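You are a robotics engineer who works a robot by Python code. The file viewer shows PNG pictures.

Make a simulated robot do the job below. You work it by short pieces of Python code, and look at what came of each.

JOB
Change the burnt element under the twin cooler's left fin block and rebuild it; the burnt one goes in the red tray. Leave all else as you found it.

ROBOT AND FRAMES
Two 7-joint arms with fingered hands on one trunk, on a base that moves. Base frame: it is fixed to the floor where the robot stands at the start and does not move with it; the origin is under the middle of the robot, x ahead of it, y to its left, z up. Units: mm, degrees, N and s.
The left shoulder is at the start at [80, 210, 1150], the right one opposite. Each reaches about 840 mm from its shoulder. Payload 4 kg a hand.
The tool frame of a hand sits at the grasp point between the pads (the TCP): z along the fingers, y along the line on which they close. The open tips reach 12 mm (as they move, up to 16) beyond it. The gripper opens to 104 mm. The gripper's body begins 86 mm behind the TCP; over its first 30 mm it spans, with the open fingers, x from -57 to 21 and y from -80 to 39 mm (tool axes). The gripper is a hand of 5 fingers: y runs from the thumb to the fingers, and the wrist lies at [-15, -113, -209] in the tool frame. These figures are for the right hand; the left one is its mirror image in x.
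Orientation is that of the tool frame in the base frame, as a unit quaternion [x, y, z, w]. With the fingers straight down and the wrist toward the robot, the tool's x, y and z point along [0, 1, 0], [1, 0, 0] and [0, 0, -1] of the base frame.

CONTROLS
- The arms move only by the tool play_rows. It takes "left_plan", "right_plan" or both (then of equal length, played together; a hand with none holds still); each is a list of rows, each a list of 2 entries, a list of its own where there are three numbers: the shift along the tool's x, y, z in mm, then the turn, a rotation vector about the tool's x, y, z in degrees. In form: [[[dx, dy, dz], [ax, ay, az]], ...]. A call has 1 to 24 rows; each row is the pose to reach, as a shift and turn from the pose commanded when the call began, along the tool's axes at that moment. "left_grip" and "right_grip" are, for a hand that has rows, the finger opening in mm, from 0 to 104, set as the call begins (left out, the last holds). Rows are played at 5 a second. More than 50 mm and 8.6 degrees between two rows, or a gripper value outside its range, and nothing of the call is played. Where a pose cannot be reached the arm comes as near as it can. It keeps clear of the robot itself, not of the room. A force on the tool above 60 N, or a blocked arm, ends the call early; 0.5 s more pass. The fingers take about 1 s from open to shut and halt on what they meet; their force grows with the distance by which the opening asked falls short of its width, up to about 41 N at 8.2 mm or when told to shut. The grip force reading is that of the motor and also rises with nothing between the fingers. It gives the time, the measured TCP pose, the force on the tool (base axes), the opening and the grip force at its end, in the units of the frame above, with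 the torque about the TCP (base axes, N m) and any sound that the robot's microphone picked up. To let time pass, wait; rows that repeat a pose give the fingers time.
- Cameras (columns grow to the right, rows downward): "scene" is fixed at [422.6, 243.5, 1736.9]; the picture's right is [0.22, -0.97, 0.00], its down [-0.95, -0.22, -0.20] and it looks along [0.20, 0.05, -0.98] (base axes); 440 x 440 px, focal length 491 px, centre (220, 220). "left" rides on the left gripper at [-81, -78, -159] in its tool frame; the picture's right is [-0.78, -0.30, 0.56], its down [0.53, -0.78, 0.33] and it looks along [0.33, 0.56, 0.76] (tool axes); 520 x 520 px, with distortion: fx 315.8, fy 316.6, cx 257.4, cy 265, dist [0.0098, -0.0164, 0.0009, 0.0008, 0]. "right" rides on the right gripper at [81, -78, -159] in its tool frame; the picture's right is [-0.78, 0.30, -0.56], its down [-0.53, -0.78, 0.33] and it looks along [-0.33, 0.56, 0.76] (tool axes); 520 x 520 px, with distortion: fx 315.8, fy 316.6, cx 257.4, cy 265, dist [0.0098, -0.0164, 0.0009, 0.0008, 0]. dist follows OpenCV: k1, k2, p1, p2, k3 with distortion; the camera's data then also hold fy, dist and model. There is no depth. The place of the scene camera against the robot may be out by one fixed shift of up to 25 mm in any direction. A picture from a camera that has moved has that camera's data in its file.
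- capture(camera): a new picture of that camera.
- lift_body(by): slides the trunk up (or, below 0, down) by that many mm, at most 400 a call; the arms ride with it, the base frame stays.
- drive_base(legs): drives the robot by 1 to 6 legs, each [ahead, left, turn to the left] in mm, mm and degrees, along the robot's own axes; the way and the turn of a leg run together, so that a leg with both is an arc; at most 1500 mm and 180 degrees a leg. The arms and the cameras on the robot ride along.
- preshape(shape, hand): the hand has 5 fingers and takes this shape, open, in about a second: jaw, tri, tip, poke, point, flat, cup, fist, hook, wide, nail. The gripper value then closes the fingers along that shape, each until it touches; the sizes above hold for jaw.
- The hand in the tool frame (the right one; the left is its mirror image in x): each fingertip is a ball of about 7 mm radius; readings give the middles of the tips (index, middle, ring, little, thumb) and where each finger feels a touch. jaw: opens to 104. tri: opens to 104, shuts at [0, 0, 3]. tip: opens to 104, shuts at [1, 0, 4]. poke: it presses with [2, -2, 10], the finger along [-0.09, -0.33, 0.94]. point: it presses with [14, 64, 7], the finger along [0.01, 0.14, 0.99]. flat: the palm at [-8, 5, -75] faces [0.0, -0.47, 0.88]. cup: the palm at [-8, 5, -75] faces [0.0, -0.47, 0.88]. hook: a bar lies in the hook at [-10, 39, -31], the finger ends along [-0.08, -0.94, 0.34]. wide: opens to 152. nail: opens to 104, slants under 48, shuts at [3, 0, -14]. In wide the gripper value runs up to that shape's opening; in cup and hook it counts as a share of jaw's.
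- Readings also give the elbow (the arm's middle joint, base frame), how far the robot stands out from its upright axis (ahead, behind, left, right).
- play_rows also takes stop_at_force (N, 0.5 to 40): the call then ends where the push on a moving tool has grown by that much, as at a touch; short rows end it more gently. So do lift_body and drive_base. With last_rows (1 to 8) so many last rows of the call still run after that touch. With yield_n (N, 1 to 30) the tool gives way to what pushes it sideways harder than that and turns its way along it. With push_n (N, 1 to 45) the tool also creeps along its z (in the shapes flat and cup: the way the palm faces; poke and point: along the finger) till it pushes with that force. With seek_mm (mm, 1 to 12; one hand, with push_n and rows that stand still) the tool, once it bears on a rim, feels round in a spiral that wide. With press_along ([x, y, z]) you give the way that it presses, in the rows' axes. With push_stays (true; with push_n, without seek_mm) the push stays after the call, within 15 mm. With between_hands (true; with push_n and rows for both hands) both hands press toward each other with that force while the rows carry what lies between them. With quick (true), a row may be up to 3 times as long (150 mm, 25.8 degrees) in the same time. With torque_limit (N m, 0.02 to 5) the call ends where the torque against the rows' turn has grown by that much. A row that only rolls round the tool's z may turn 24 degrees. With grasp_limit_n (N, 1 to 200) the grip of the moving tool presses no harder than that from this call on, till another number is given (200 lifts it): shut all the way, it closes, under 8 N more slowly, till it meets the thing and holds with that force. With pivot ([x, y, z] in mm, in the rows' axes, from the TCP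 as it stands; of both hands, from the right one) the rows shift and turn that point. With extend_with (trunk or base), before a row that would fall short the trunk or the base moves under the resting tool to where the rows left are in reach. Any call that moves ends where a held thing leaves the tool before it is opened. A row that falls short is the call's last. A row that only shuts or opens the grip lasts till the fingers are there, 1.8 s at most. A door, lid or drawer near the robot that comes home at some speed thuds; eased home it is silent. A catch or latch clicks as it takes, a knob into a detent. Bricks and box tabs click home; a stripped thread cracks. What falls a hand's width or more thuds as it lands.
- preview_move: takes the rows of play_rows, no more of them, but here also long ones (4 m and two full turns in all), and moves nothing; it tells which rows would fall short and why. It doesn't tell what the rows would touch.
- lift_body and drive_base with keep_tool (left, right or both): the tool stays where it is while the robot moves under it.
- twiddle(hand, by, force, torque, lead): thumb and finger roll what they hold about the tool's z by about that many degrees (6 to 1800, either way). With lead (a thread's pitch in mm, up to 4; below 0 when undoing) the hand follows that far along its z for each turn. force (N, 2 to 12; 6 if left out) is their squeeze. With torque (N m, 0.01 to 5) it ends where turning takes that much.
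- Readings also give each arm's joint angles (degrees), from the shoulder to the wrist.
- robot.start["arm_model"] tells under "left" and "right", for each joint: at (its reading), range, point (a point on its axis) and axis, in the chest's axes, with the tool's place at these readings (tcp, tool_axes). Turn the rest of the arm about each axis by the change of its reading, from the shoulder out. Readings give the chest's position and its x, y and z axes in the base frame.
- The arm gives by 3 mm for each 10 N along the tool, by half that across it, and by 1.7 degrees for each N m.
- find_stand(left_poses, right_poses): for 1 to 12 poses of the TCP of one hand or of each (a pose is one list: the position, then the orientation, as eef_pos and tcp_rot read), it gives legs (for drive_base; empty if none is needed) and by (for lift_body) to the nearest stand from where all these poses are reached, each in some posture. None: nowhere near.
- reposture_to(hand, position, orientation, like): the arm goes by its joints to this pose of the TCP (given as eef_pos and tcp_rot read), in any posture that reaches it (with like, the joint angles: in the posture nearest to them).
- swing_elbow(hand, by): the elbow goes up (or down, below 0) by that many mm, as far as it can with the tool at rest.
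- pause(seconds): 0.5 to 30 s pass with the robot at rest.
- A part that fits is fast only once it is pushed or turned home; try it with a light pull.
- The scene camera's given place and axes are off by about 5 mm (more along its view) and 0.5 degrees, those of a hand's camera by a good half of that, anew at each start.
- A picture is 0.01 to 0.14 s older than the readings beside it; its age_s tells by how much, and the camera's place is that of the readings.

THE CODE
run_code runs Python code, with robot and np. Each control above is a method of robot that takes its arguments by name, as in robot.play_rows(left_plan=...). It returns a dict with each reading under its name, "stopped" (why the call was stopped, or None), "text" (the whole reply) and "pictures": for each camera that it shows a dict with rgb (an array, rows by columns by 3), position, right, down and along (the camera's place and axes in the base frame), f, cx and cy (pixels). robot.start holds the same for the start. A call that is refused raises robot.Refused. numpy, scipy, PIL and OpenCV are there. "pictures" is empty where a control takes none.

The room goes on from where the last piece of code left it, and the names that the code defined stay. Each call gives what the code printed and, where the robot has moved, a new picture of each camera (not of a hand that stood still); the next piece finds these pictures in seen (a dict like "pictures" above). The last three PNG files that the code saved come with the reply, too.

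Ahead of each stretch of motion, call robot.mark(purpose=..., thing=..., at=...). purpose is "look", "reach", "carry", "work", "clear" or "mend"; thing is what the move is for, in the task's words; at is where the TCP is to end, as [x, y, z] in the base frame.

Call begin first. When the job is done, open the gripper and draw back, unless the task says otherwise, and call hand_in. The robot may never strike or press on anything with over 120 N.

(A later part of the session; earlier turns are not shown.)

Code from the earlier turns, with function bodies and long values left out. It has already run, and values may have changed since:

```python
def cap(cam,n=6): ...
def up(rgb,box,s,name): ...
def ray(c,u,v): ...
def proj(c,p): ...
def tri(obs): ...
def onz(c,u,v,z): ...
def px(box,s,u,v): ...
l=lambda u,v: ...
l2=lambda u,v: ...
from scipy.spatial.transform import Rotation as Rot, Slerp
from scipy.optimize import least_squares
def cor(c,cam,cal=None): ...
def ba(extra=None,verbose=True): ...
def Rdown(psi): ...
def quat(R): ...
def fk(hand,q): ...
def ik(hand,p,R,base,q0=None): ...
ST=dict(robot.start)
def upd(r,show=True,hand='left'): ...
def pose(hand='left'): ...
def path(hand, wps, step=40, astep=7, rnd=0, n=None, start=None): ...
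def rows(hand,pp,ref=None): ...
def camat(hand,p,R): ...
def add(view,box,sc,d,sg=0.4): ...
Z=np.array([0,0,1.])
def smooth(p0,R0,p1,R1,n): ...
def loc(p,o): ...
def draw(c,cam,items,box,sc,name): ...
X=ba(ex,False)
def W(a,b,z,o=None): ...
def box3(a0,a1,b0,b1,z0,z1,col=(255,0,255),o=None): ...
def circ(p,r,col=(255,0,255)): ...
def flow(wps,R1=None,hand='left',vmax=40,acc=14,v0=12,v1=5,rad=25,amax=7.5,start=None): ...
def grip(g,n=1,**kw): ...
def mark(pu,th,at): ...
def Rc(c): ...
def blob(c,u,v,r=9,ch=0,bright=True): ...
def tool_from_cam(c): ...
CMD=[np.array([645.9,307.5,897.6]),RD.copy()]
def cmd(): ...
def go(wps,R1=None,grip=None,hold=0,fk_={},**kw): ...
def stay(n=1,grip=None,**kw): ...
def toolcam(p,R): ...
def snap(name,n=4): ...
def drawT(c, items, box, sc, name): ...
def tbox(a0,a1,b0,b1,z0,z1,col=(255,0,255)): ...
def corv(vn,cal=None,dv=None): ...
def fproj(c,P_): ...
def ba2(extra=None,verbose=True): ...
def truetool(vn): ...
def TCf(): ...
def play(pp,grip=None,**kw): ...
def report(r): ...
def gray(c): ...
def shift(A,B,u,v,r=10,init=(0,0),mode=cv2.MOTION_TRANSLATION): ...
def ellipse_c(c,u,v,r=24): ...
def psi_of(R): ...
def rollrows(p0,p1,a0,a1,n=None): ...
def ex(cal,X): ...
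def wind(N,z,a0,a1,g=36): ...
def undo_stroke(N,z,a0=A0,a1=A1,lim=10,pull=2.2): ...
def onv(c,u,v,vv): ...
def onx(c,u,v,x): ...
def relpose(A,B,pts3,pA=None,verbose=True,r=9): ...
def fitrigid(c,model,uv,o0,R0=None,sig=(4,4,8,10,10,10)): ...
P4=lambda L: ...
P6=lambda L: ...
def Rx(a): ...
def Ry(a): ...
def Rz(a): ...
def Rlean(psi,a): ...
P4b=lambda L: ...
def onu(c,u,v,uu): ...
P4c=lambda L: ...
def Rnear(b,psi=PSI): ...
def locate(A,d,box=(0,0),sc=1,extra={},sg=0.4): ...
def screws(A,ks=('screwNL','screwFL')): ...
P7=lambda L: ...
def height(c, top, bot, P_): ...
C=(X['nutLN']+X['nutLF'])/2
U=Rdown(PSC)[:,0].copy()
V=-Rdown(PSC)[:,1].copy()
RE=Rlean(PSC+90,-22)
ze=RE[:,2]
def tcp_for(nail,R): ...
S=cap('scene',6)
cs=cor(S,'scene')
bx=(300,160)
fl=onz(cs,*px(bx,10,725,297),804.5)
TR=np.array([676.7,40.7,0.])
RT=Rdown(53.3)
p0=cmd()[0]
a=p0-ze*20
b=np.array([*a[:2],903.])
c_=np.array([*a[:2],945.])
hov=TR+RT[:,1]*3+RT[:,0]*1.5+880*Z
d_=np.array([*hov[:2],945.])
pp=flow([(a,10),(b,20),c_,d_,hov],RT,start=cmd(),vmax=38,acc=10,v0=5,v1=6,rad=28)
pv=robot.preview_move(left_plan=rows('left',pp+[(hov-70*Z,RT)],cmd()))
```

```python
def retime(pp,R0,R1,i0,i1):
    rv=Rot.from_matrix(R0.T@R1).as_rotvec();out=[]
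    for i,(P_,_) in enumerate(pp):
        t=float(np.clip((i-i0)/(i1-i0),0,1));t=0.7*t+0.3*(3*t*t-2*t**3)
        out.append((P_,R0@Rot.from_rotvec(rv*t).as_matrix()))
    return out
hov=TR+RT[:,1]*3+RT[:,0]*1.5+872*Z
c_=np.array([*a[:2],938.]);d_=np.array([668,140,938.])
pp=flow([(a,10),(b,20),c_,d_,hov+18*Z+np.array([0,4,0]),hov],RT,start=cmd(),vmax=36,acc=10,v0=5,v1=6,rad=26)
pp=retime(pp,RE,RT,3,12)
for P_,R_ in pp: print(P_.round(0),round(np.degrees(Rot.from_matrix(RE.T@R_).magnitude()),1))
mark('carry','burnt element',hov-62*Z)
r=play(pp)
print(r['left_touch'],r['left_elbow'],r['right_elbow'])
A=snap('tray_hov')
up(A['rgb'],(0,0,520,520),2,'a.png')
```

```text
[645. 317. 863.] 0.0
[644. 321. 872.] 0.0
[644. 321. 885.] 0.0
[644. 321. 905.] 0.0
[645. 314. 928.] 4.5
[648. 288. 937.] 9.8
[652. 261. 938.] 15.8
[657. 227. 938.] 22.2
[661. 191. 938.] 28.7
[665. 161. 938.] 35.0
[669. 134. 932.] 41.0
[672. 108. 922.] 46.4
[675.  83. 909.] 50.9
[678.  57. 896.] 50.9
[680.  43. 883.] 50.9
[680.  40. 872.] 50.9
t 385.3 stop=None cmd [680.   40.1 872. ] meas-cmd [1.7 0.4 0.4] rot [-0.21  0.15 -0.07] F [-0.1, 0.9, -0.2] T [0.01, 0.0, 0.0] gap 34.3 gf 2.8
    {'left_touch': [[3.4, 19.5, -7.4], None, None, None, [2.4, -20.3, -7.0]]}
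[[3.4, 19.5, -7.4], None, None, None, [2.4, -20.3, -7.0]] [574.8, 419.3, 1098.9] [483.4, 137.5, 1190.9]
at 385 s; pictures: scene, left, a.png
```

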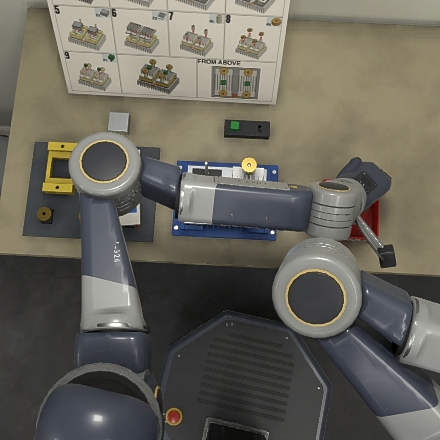

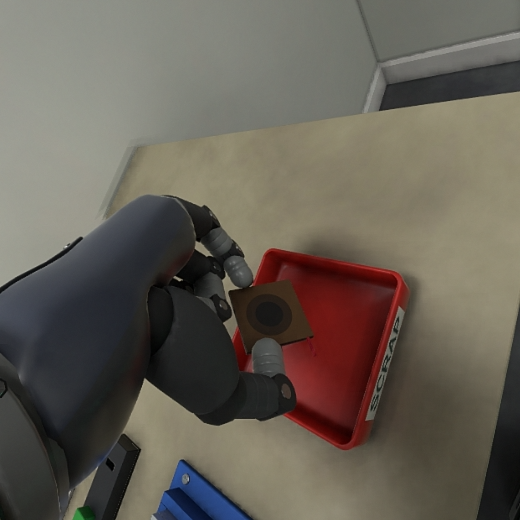

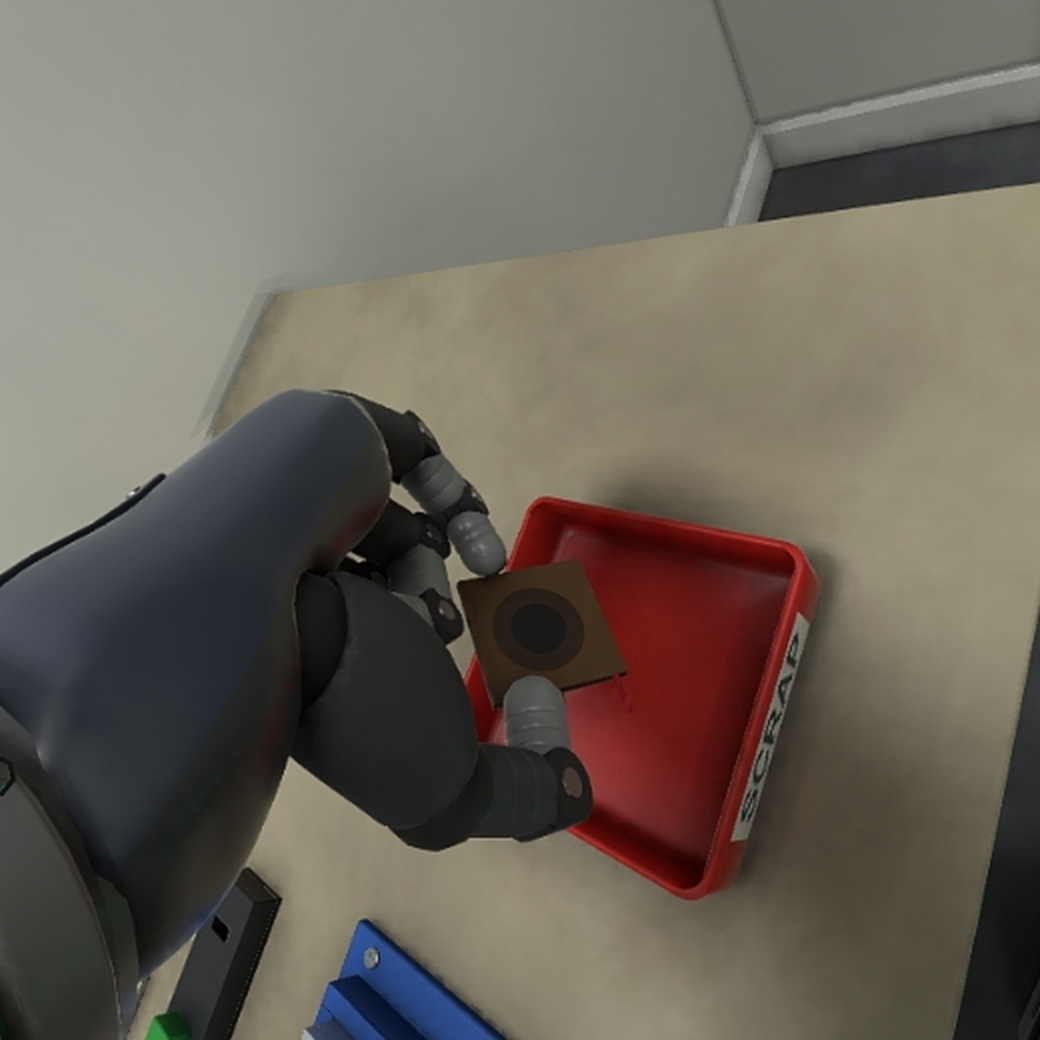

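```python
ca=cor(A,'left')
up(A['rgb'],(220,230,430,460),4,'a.png')
for nm,a_,b_ in [('FR',(533,499),(782,243)),('NR',(799,549),(775,778)),('NL',(699,897),(212,740))]:
    print(nm,tri([(ca,*px((0,0),2,*a_)),(cs,*px(bx,10,*b_))]))
print('floor',tri([(ca,*px((0,0),2,562,531)),(cs,*px(bx,10,725,297))]))
print('screwFR',onz(ca,*blob(A,186,479,r=6),X['screwFR'][2]),X['screwFR'])
it=[([np.array([*a_,z]) for a_ in [[719.9, 99.0], [734.9, -3.4], [633.6, -17.6], [618.3, 84.8],[719.9, 99.0]]],(0,255,0)) for z in (840,804.5)]
draw(A,'left',it,(220,230,430,460),4,'a.png')
```

```text
FR (array([738.2,  -6.3, 830.8]), [0.4, 0.4])
NR (array([640.4, -25.9, 811.7]), [0.3, 0.3])
NL (array([620.6,  82.8, 827.6]), [0.4, 0.4])
floor (array([731.1,  -1.3, 813. ]), [0.2, 0.2])
screwFR [726.6 189.2 807.8] [726.98948284 190.40635191 807.7903817 ]
at 385 s; pictures: a.png
```

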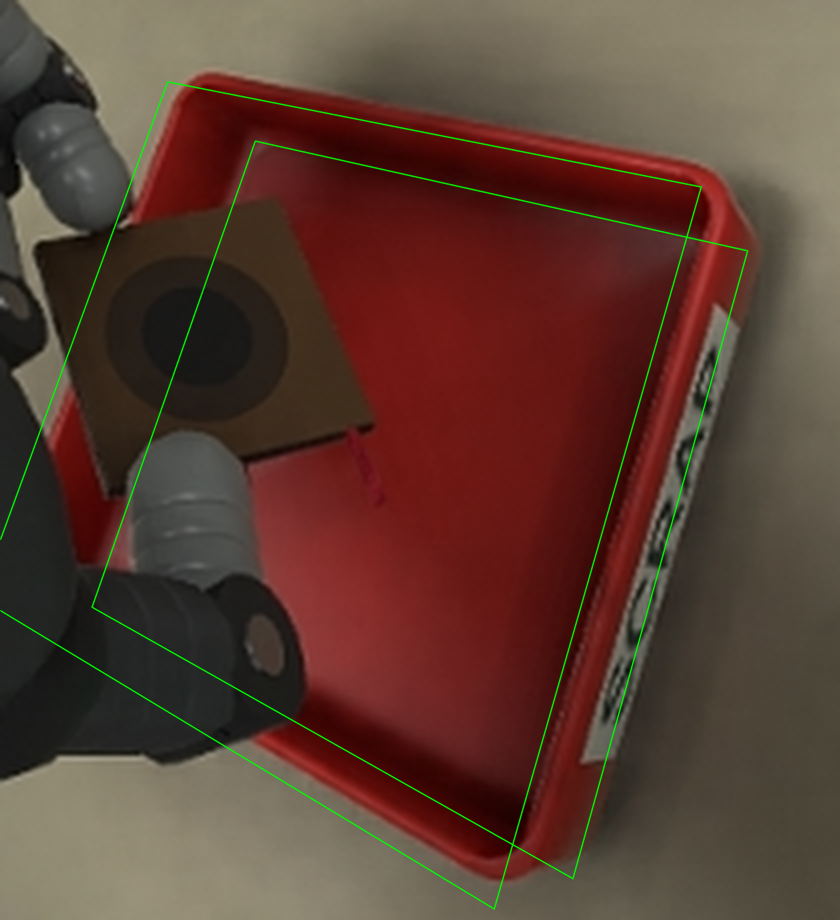

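```python
tg=np.array([681.5,37.8,803.])
mark('carry','burnt element',tg)
r=play([(np.array([680.5,39.3,z]) if z>850 else np.array([*tg[:2],z]),RT) for z in (864,850,836,826)])
r=play([(np.array([*tg[:2],z]),RT) for z in (821,816,811,807,804,802.5)],stop_at_force=1.8)
print(r['left_touch'])
A=snap('tray_dn');up(A['rgb'],(130,130,520,520),2.6,'a.png')
```

```text
t 386.6 stop=None cmd [681.5  37.8 826. ] meas-cmd [ 1.7 -1.2  0.6] rot [-0.15  0.05 -0.07] F [1.1, 0.2, 0.1] T [0.0, 0.02, 0.01] gap 34.3 gf 3.2
    {'left_touch': [[3.2, 20.7, -8.1], None, None, None, [2.2, -19.8, -6.5]]}
t 388.1 stop=None cmd [681.5  37.8 802.5] meas-cmd [ 2.1 -0.2  0.9] rot [-0.21  0.15 -0.07] F [-0.2, -0.3, -0.4] T [-0.04, -0.02, 0.02] gap 34.3 gf 3.4
    {'left_touch': [[2.4, 19.9, -8.2], None, None, None, [1.6, -20.0, -7.1]]}
[[2.4, 19.9, -8.2], None, None, None, [1.6, -20.0, -7.1]]
at 388 s; pictures: scene, left, a.png
```

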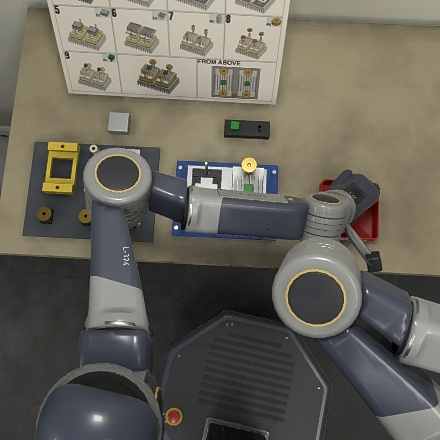

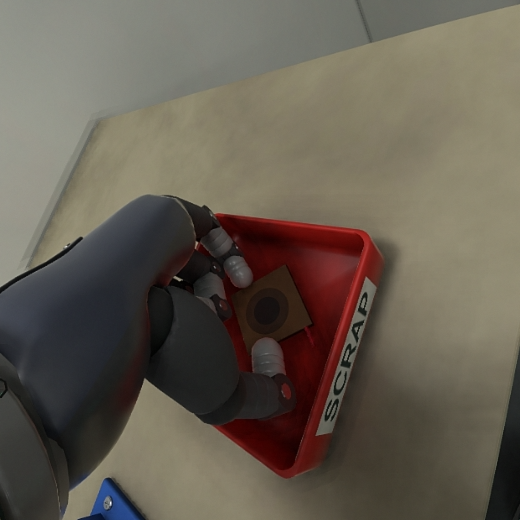

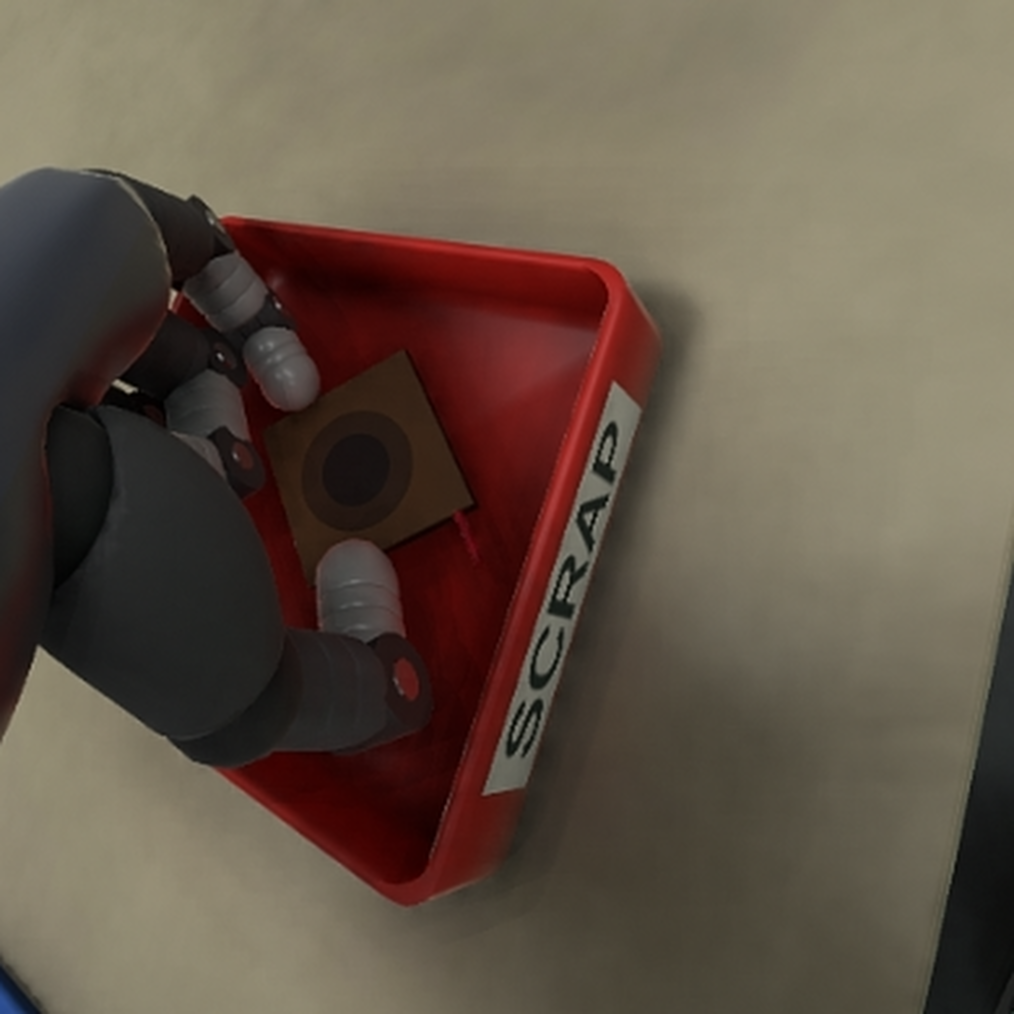

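```python
def fitT(uv,model=[(0,20,0),(-40,20,0),(-40,-20,0),(0,-20,0)],o=(10,0,-7)):
    T=TCf();model=np.array(model,float)
    def f(x): return np.r_[(fproj(T,np.array(o)+x[:3]+model@Rot.from_rotvec(np.radians(x[3:])).as_matrix().T)-np.array(uv)).ravel()/.35,x/np.array([6,3,5,15,40,15])]
    so=least_squares(f,np.zeros(6));x=so.x
    return x.round(1),(np.array(o)+x[:3]+model@Rot.from_rotvec(np.radians(x[3:])).as_matrix().T).round(1),round(float(np.sqrt((so.fun[:-6]**2).mean())*.35),2)
print(fitT([px((130,130),2.6,*a) for a in [(265,428),(404,350),(474,505),(309,585)]]))
print(fitT([px((150,200),4,*a) for a in [(317,365),(561,314),(654,539),(390,612)]]))
print(fitT([px((220,230),4,*a) for a in [(35,245),(280,196),(374,422),(108,492)]]))
up(A['rgb'],(210,240,340,380),7,'a.png')
```

```text
(array([ 2.7,  2.4,  0.3, -1.1,  6.7,  0.8]), array([[ 12.4,  22.4,  -7.1],
       [-27.3,  21.9,  -2.4],
       [-26.7, -18.1,  -1.7],
       [ 13. , -17.6,  -6.4]]), 0.38)
(array([ 0.4,  2. , -4.7, -1.4, 40.2,  0.7]), array([[ 10. ,  22. , -12.1],
       [-20.6,  21.9,  13.7],
       [-19.8, -18.1,  14.5],
       [ 10.7, -18. , -11.4]]), 0.26)
(array([-0.2,  1.5, -6.2, -0.6, 41.3,  0.5]), array([[  9.6,  21.5, -13.3],
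       [-20.5,  21.3,  13.1],
       [-20. , -18.7,  13.4],
       [ 10. , -18.5, -13. ]]), 0.21)
at 388 s; pictures: a.png
```

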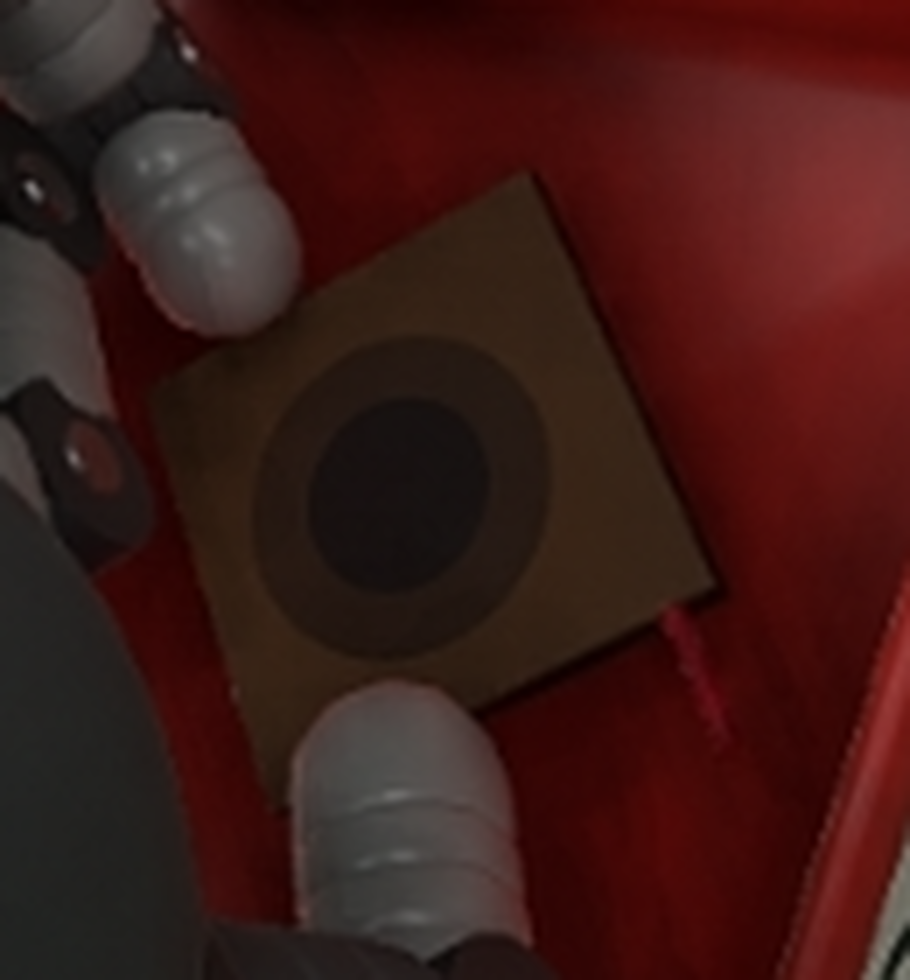

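```python
xg,cg,e=fitT([px((150,200),4,*a) for a in [(321,372),(560,279),(664,512),(393,613)]]);print(xg,cg,e)
EC=cg.mean(0);print('element top centre in tool',EC)
RS=Rot.from_rotvec(Z*np.radians(7)).as_matrix()@RE
zs=RS[:,2]
TS=W(-42.6,143.2,820.3)-RS@EC
print(loc(W(0,0,840.7)-RE@EC,C),TS,loc(TS,C))
p0=cmd()[0]
mark('clear','burnt element',p0+50*Z)
r=play([(p0,RT)]*2+[(p0+d*Z,RT) for d in (3,10,24)],grip=41)
hs=TS-zs*36
mark('reach','spare element',TS)
pp=flow([p0+50*Z,np.array([668,130,938.]),np.array([632,400,938.]),hs-zs*25,hs],RS,start=cmd(),vmax=46,acc=14,v0=16,v1=6,rad=26)
pp=retime(pp,RT,RS,2,len(pp)-4)
for P_,R_ in pp: print(P_.round(0),round(np.degrees(Rot.from_matrix(RT.T@R_).magnitude()),1))
A=snap('tray_rel');up(A['rgb'],(130,130,520,520),2.6,'a.png')
```

```text
[ 1.2  2.2 -2.8 -1.  23.4  0.3] [[ 11.   22.2 -10.2]
 [-25.7  22.1   5.7]
 [-25.3 -17.8   6.4]
 [ 11.4 -17.8  -9.5]] 0.17
element top centre in tool [-7.15   2.175 -1.9  ]
[ -2.2   5.9 836.3] [576.86219386 448.13657098 815.85991353] [-45.5 148.8 815.9]
t 390.1 stop=None cmd [681.5  37.8 826.5] meas-cmd [2.1 0.6 0.3] rot [-0.15  0.05 -0.07] F [0.9, 0.0, -0.1] T [0.0, 0.01, 0.03] gap 40.5 gf 0.1
[681.  43. 848.] 0.0
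[678.  59. 871.] 0.0
[676.  78. 890.] 0.0
[672. 103. 913.] 3.7
[669. 126. 930.] 7.9
[665. 152. 936.] 12.7
[661. 180. 938.] 17.8
[657. 213. 938.] 23.1
[651. 257. 938.] 28.6
[645. 302. 938.] 34.1
[639. 345. 938.] 39.4
[635. 378. 938.] 44.5
[625. 402. 930.] 49.3
[612. 422. 917.] 53.5
[596. 440. 900.] 57.2
[580. 459. 882.] 57.2
[572. 466. 861.] 57.2
[573. 461. 849.] 57.2
at 390 s; pictures: scene, left, a.png
```

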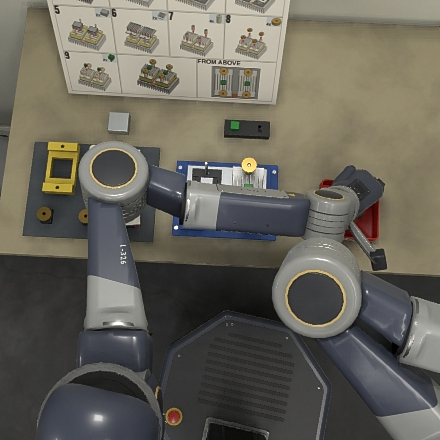

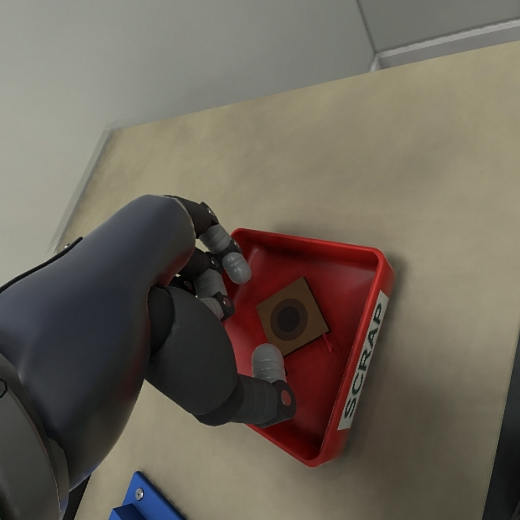

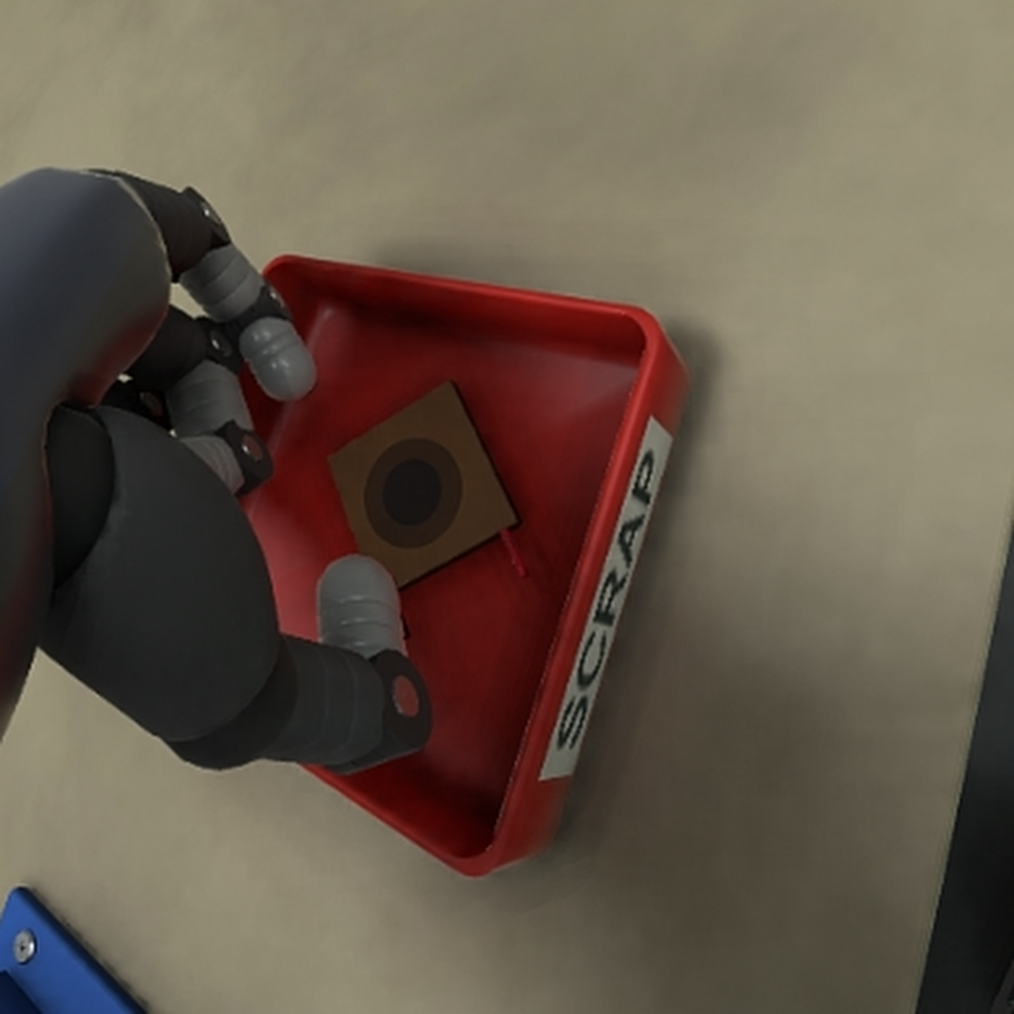

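```python
Rz7=Rot.from_rotvec(Z*np.radians(7)).as_matrix()
TS=W(-42.6,143.2,820.3)+Rz7@(0.2*U+5.0*V)-7.4*Z
hs=TS-zs*30
mark('reach','spare element',TS)
pp=flow([cmd()[0]+26*Z,np.array([668,130,938.]),np.array([632,390,938.]),hs-zs*25,hs],RS,start=cmd(),vmax=46,acc=14,v0=16,v1=6,rad=26)
pp=retime(pp,RT,RS,2,len(pp)-4)
r=play(pp)
A=snap('sp_hov',6);up(A['rgb'],(0,0,520,520),2,'a.png');up(A['rgb'],(150,170,410,430),4,'b.png')
print(r['left_fingertips'])
```

```text
t 394.9 stop=None cmd [576.2 458.7 840.7] meas-cmd [-0.6  2.3  0.1] rot [-0.02  0.15  0.09] F [0.0, 0.5, -0.4] T [-0.03, -0.02, 0.0] gap 40.5 gf 0.0
[[-1.9, 27.2, -13.5], [8.4, -3.2, -48.2], [24.9, -7.0, -54.9], [36.2, -8.1, -61.8], [-1.1, -28.4, -15.3]]
at 395 s; pictures: scene, left, a.png, b.png
```

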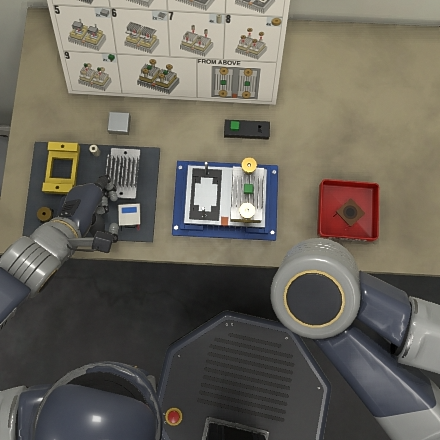

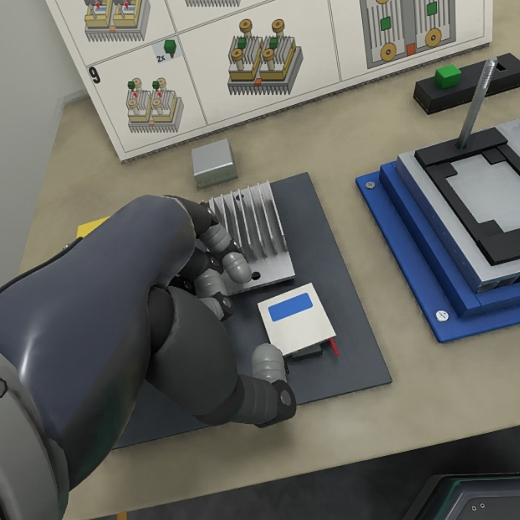

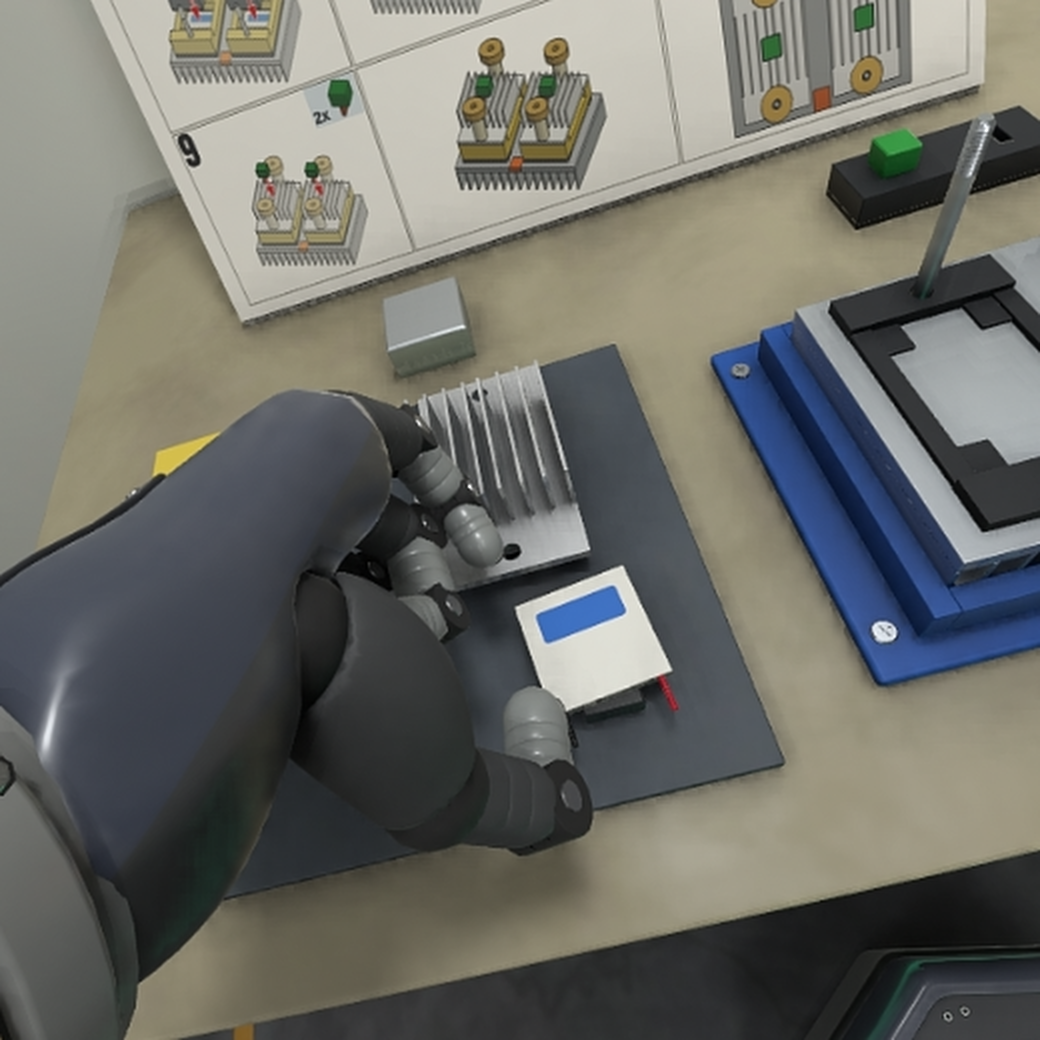

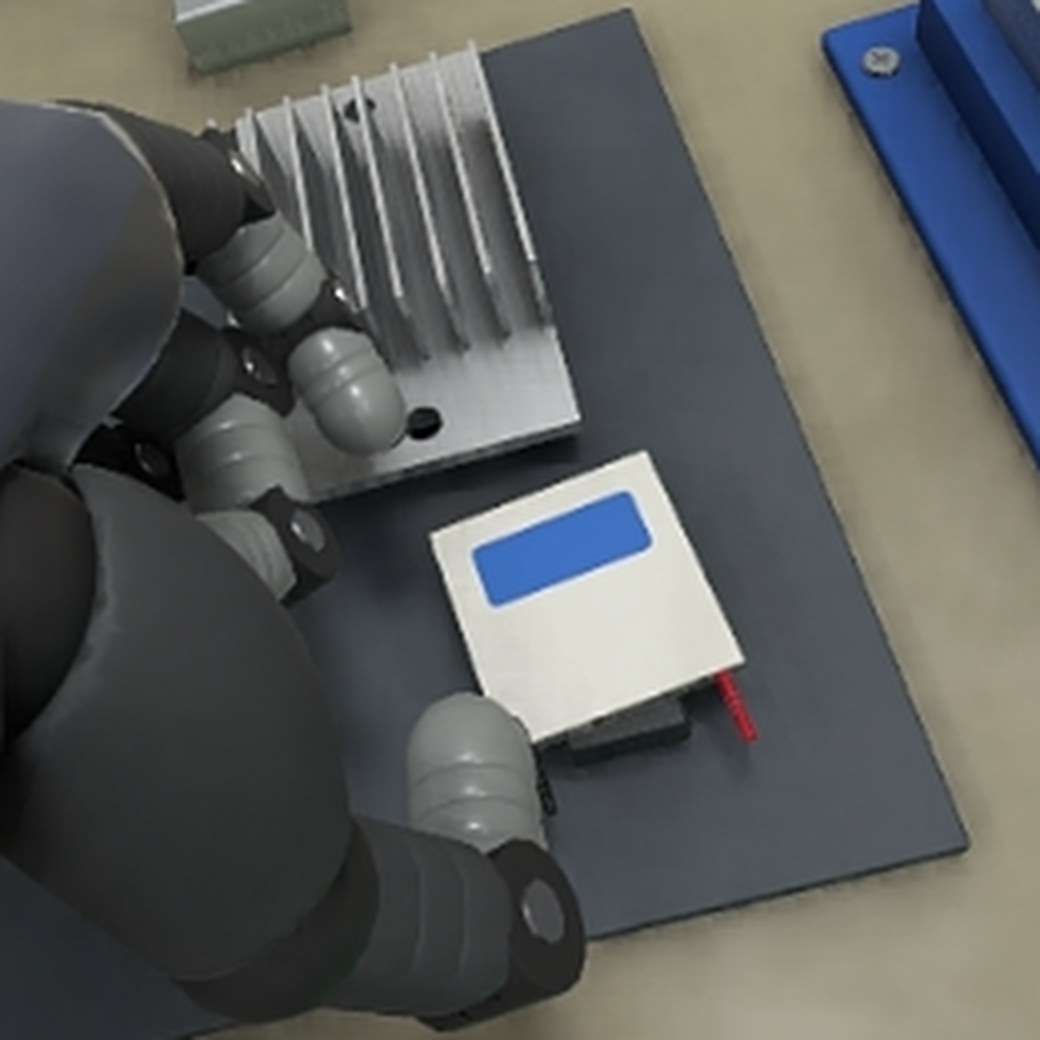

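```python
box=(150,170)
ex=screws(A);ex['studF']=px((0,0),2,984,120)
pA,RA=locate(A,dict(matNR=(969,846),matFR=(629,9)),box,4,extra=ex)
ca=cor(toolcam(pA,RA),'left')
cs_=[loc(onz(ca,*px(box,4,*a),820.3),C) for a in [(430,537),(647,450),(745,661),(532,742)]];print(cs_)
print('sides',np.linalg.norm(cs_[0]-cs_[1]),np.linalg.norm(cs_[1]-cs_[2]),'yaw',np.degrees(np.arctan2(*(cs_[1]-cs_[2])[[1,0]])),np.degrees(np.arctan2(*(cs_[1]-cs_[0])[[0,1]]*[1,-1])),'centre',(cs_[0]+cs_[2])/2)
for a in [(532,261),(488,272),(445,283),(402,294),(360,305),(472,41),(433,54)]: print('fin',loc(onz(ca,*px(box,4,*a),840.8),C))
print('plate',loc(onz(ca,*px(box,4,580,419),818.8),C),'hole',loc(onz(ca,*px(box,4,423,422),818.8),C))
for a in [(569,742),(688,720)]: print('ped',loc(onz(ca,*px(box,4,*a),816.1),C),loc(onz(ca,*px(box,4,*a),810),C))
print(loc(onz(ca,*px(box,4,692,737),804),C))
T=TCf()
for nm,(a,b),xx in [('idxDIP',(341,293),-10),('idxPIP',(243,170),-11)]:
    t=onx(T,*px(box,4,a,b),xx);t[0]=-1.8;print(nm,t,loc(TS+RS@t,C))
up(A['rgb'],(240,270,360,380),8,'a.png');up(A['rgb'],(180,170,320,300),7,'b.png')
```

```text
rms 0.22 true [-45.8 160.6 841.6] true-cmd [-1.57  0.99  0.91] [-0.1   0.01 -0.05]
[array([-24.9, 165.5, 820.3]), array([-19.8, 125.6, 820.3]), array([-59.4, 121.3, 820.3]), array([-63.4, 156.3, 820.3])]
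sides 40.22461932697438 39.83277544937083 yaw 6.197230574440116 7.284023654416859 centre [-42.15 143.4  820.3 ]
fin [ 10.5 135.7 840.8]
fin [ 10.9 143.6 840.8]
fin [ 11.2 151.2 840.8]
fin [ 11.5 159.  840.8]
fin [ 11.8 166.6 840.8]
fin [ 66.1 135.  840.8]
fin [ 65.8 143.  840.8]
plate [ -9.5 135.1 818.8] hole [ -1.4 162.7 818.8]
ped [-63.5 151.  816.1] [-61.7 151.4 810. ]
ped [-64.7 132.1 816.1] [-63.1 131.9 810. ]
[-64.2 131.9 804. ]
idxDIP [ -1.8  41.5 -22.8] [ -2.7 160.1 834.7]
idxPIP [ -1.8  55.  -41.7] [  9.9 168.7 852.2]
at 395 s; pictures: a.png, b.png
```

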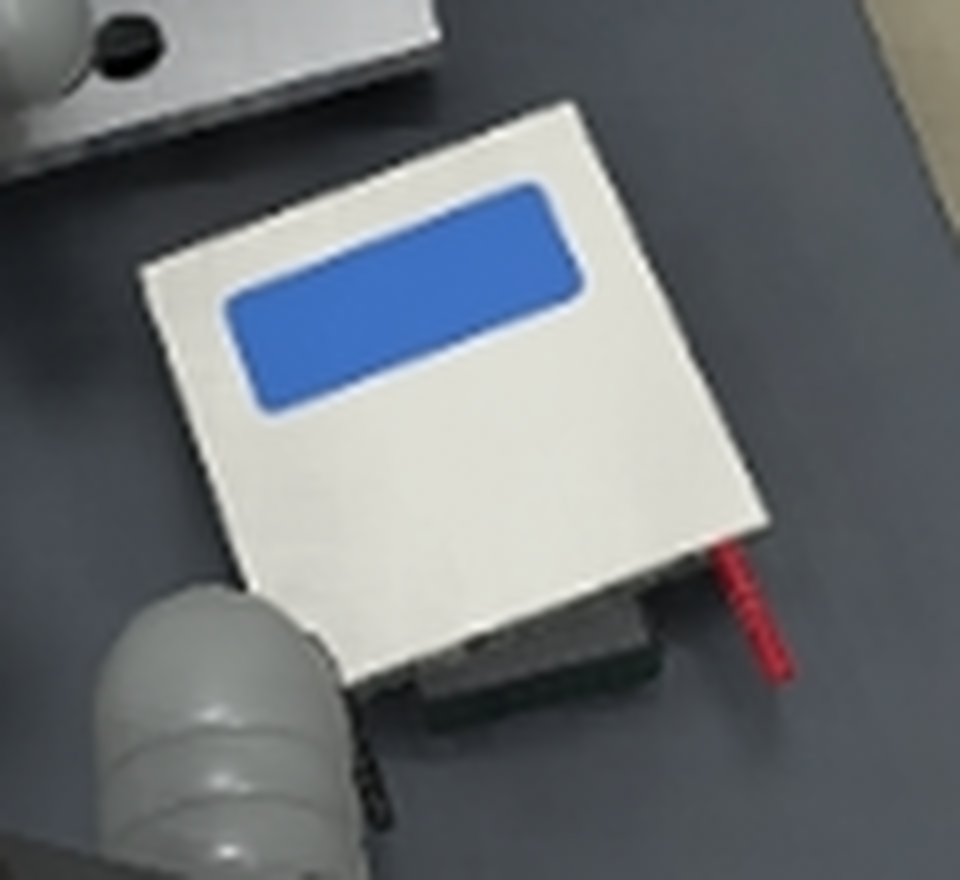

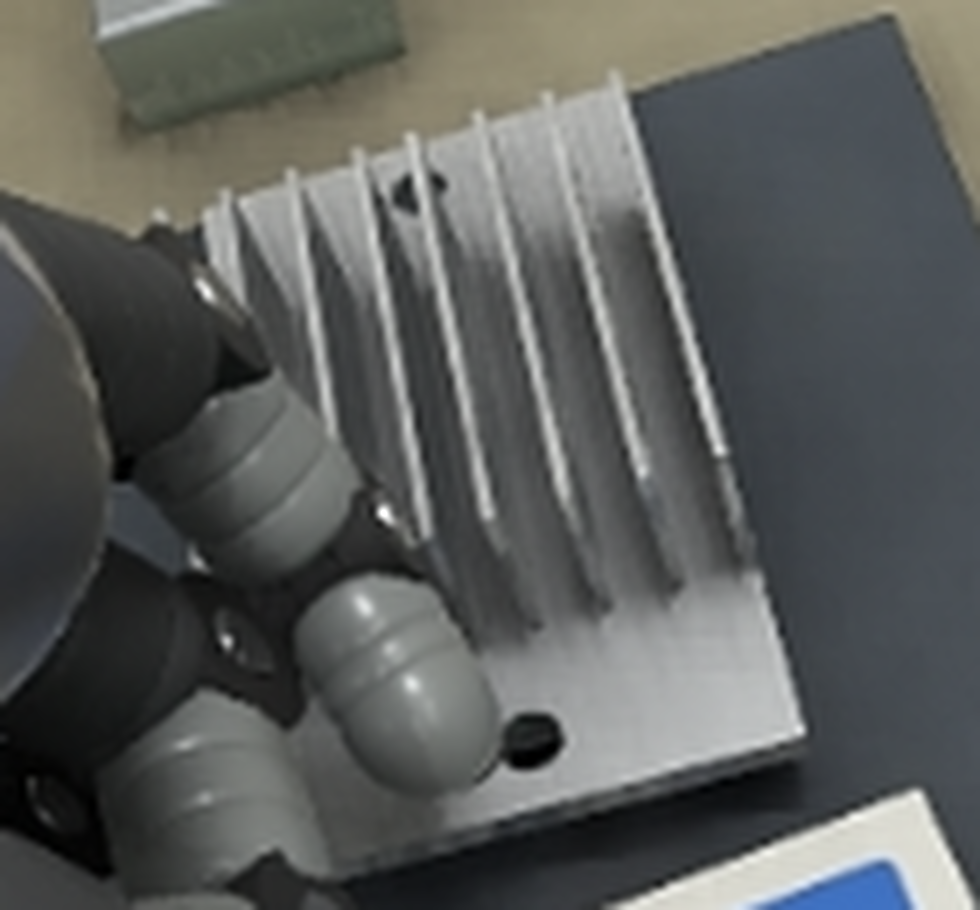

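```python
CMD[0]=pA.copy()
TS=W(-42.15,143.4,820.3)+Rz7@(0.2*U+5.0*V)-7.4*Z
mark('reach','spare element',TS)
r=play([(TS-zs*d,RS) for d in (25,19,13,8,5,3,1.5,0)],stop_at_force=1.8)
print(r['left_fingertips'],r['left_touch'])
B=snap('sp_dn',6);up(B['rgb'],(150,200,410,460),4,'a.png')
```

```text
t 397.0 stop=None cmd [579.8 448.2 812.9] meas-cmd [ 1.6  0.3 -0.9] rot [-0.02  0.15  0.09] F [0.4, 0.3, 1.2] T [0.02, -0.01, 0.02] gap 40.5 gf 0.1
    {'left_touch': [[0.4, 55.9, -28.9], None, None, None, None]}
[[-1.9, 27.2, -13.5], [8.4, -3.2, -48.2], [24.9, -7.0, -54.9], [36.2, -8.1, -61.8], [-1.1, -28.4, -15.3]] [[0.4, 55.9, -28.9], None, None, None, None]
at 397 s; pictures: scene, left, a.png
```

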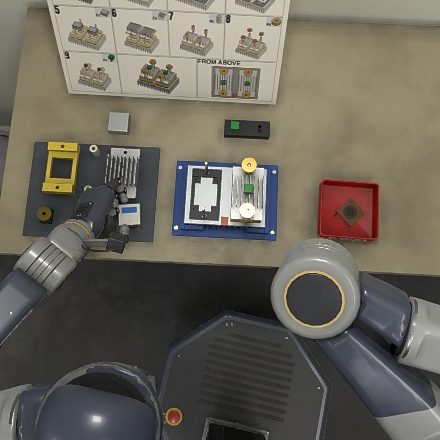

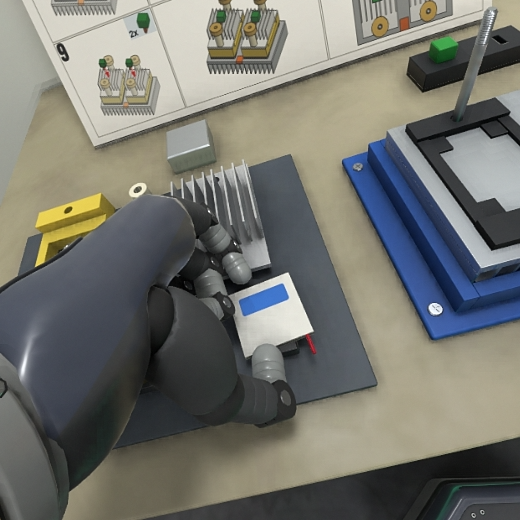

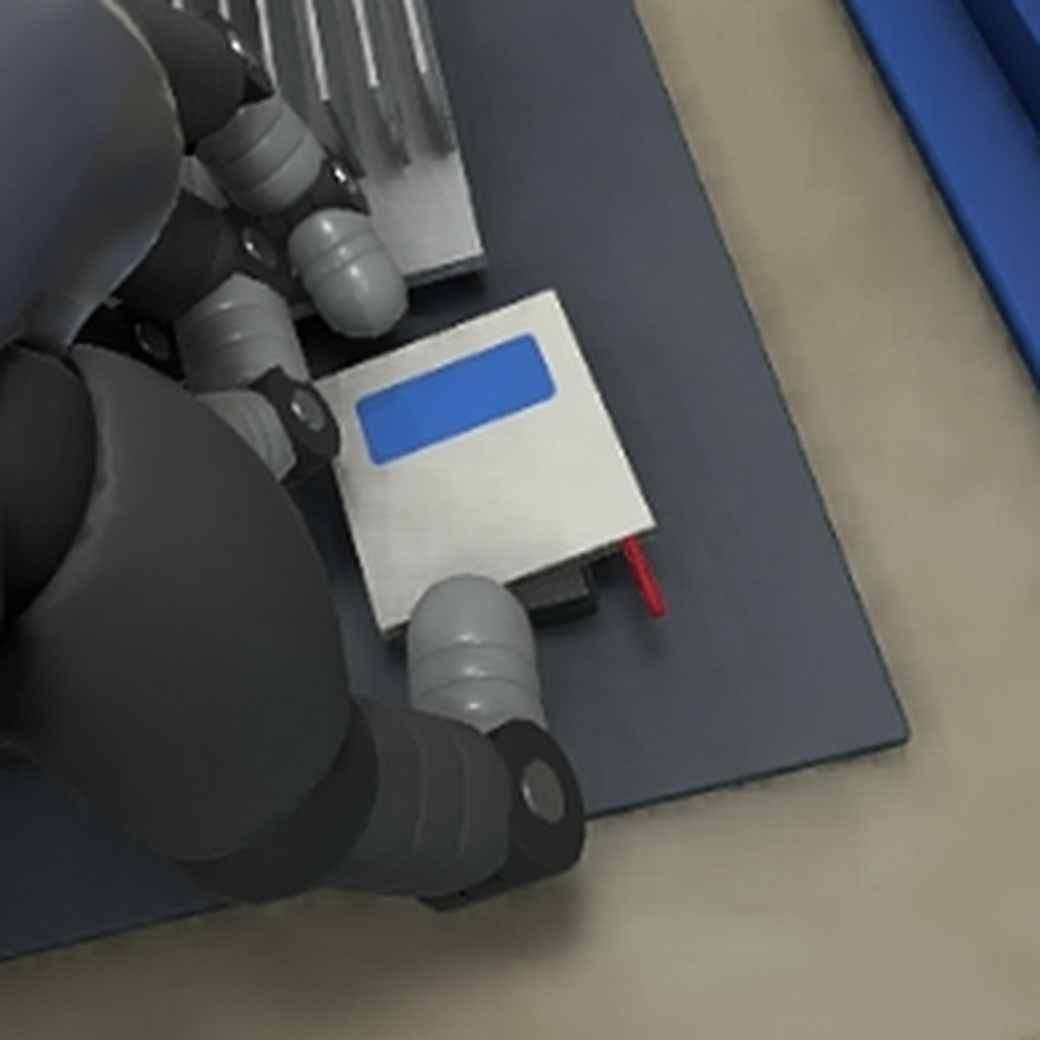

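```python
box=(150,200)
xs,cs2,e=fitT([px(box,4,*a) for a in [(315,383),(553,289),(655,526),(384,633)]]);print(xs,cs2.mean(0),e,'burnt',EC)
print('world diff',loc(C+RS@(cs2.mean(0)-EC),C)[:2],(RS@(cs2.mean(0)-EC))[2])
ex=screws(B)
pB,RB=locate(B,dict(matNR=(908,738)),box,4,extra=ex)
G=[W(-19.8,125.6,820.3),W(-59.4,121.3,820.3),W(-30,130,820.3),W(-9.5,135.1,818.8),X['matNR'],X['matFR'],X['screwNL'],X['screwFL'],X['hsNL'],X['hsFL'],X['gFL'],X['gNL']]
pB2,RB2=relpose(A,B,G,A['true'])
cb=cor(toolcam(pB2,RB2),'left')
print([loc(onz(cb,*px(box,4,*a),820.3),C) for a in [(315,383),(553,289),(655,526),(384,633)]], loc(TS,C))
print('plate corner',loc(onz(cb,*px(box,4,484,254),818.8),C))
print([loc(pB2+RB2@t,C) for t in np.array(r['left_fingertips'])[[0,4]]],[loc(pB2+RB2@np.array(t),C) for t in r['left_touch'] if t])
```

```text
[ 3.1  0.6 -3.1 -1.7 20.4  1. ] [-5.675  0.35  -3.1  ] 0.25 burnt [-7.15   2.175 -1.9  ]
world diff [-2.   1.6] 0.5600759001916741
rms 0.28 true [-41.9 147.4 813.1] true-cmd [ 0.79 -0.82  0.16] [0.1  0.04 0.03]
n 12 rms 0.33 true [580.7 447.4 812.7] [-41.9 147.4 812.7] true-cmd [ 0.85 -0.82 -0.22] [-0.21 -0.06 -0.01]
[array([-24.6, 164.7, 820.3]), array([-19.8, 126. , 820.3]), array([-59.5, 121.3, 820.3]), array([-64.5, 160.4, 820.3])] [-42.6 148.4 812.9]
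plate corner [ -9.4 135.  818.8]
[array([-15.3, 154.1, 825.9]), array([-70.6, 148.7, 827.3])] [array([ 12.3, 165.5, 839.3])]
at 397 s; pictures: none, as the robot has not moved
```

```python
CMD[0]=np.array([580.7,447.4,812.9])
g=W(-42.9,148.3,812.9)
r=play([(g,RS)]*2)
r=play([(g,RS)]*4,grip=0,grasp_limit_n=5)
print(r['left_fingertips'],r['left_touch'])
B2=snap('sp_grip',4);up(B2['rgb'],(150,200,410,460),4,'a.png')
```

```text
t 397.9 stop=None cmd [579.5 448.1 812.9] meas-cmd [ 1.7  1.7 -1. ] rot [-0.02  0.15  0.09] F [-0.4, -0.4, 0.5] T [0.02, -0.01, -0.04] gap 41.6 gf 0.0
    {'left_touch': [[0.2, 56.1, -30.7], None, None, None, None]}
t 399.3 stop=None cmd [579.5 448.1 812.9] meas-cmd [ 1.9  1.8 -0.7] rot [-0.02  0.15  0.09] F [0.15, 0.1, 0.43] T [0.01, -0.01, 0.0] gap 33.5 gf 4.3
    {'left_touch': [[2.2, 18.5, -7.7], None, None, None, [1.5, -21.1, -6.3]]}
[[-1.6, 23.8, -13.2], [8.9, -3.8, -54.8], [25.3, -7.0, -61.6], [36.1, -7.0, -66.2], [-1.9, -25.3, -14.4]] [[2.2, 18.5, -7.7], None, None, None, [1.5, -21.1, -6.3]]
at 399 s; pictures: scene, left, a.png
```

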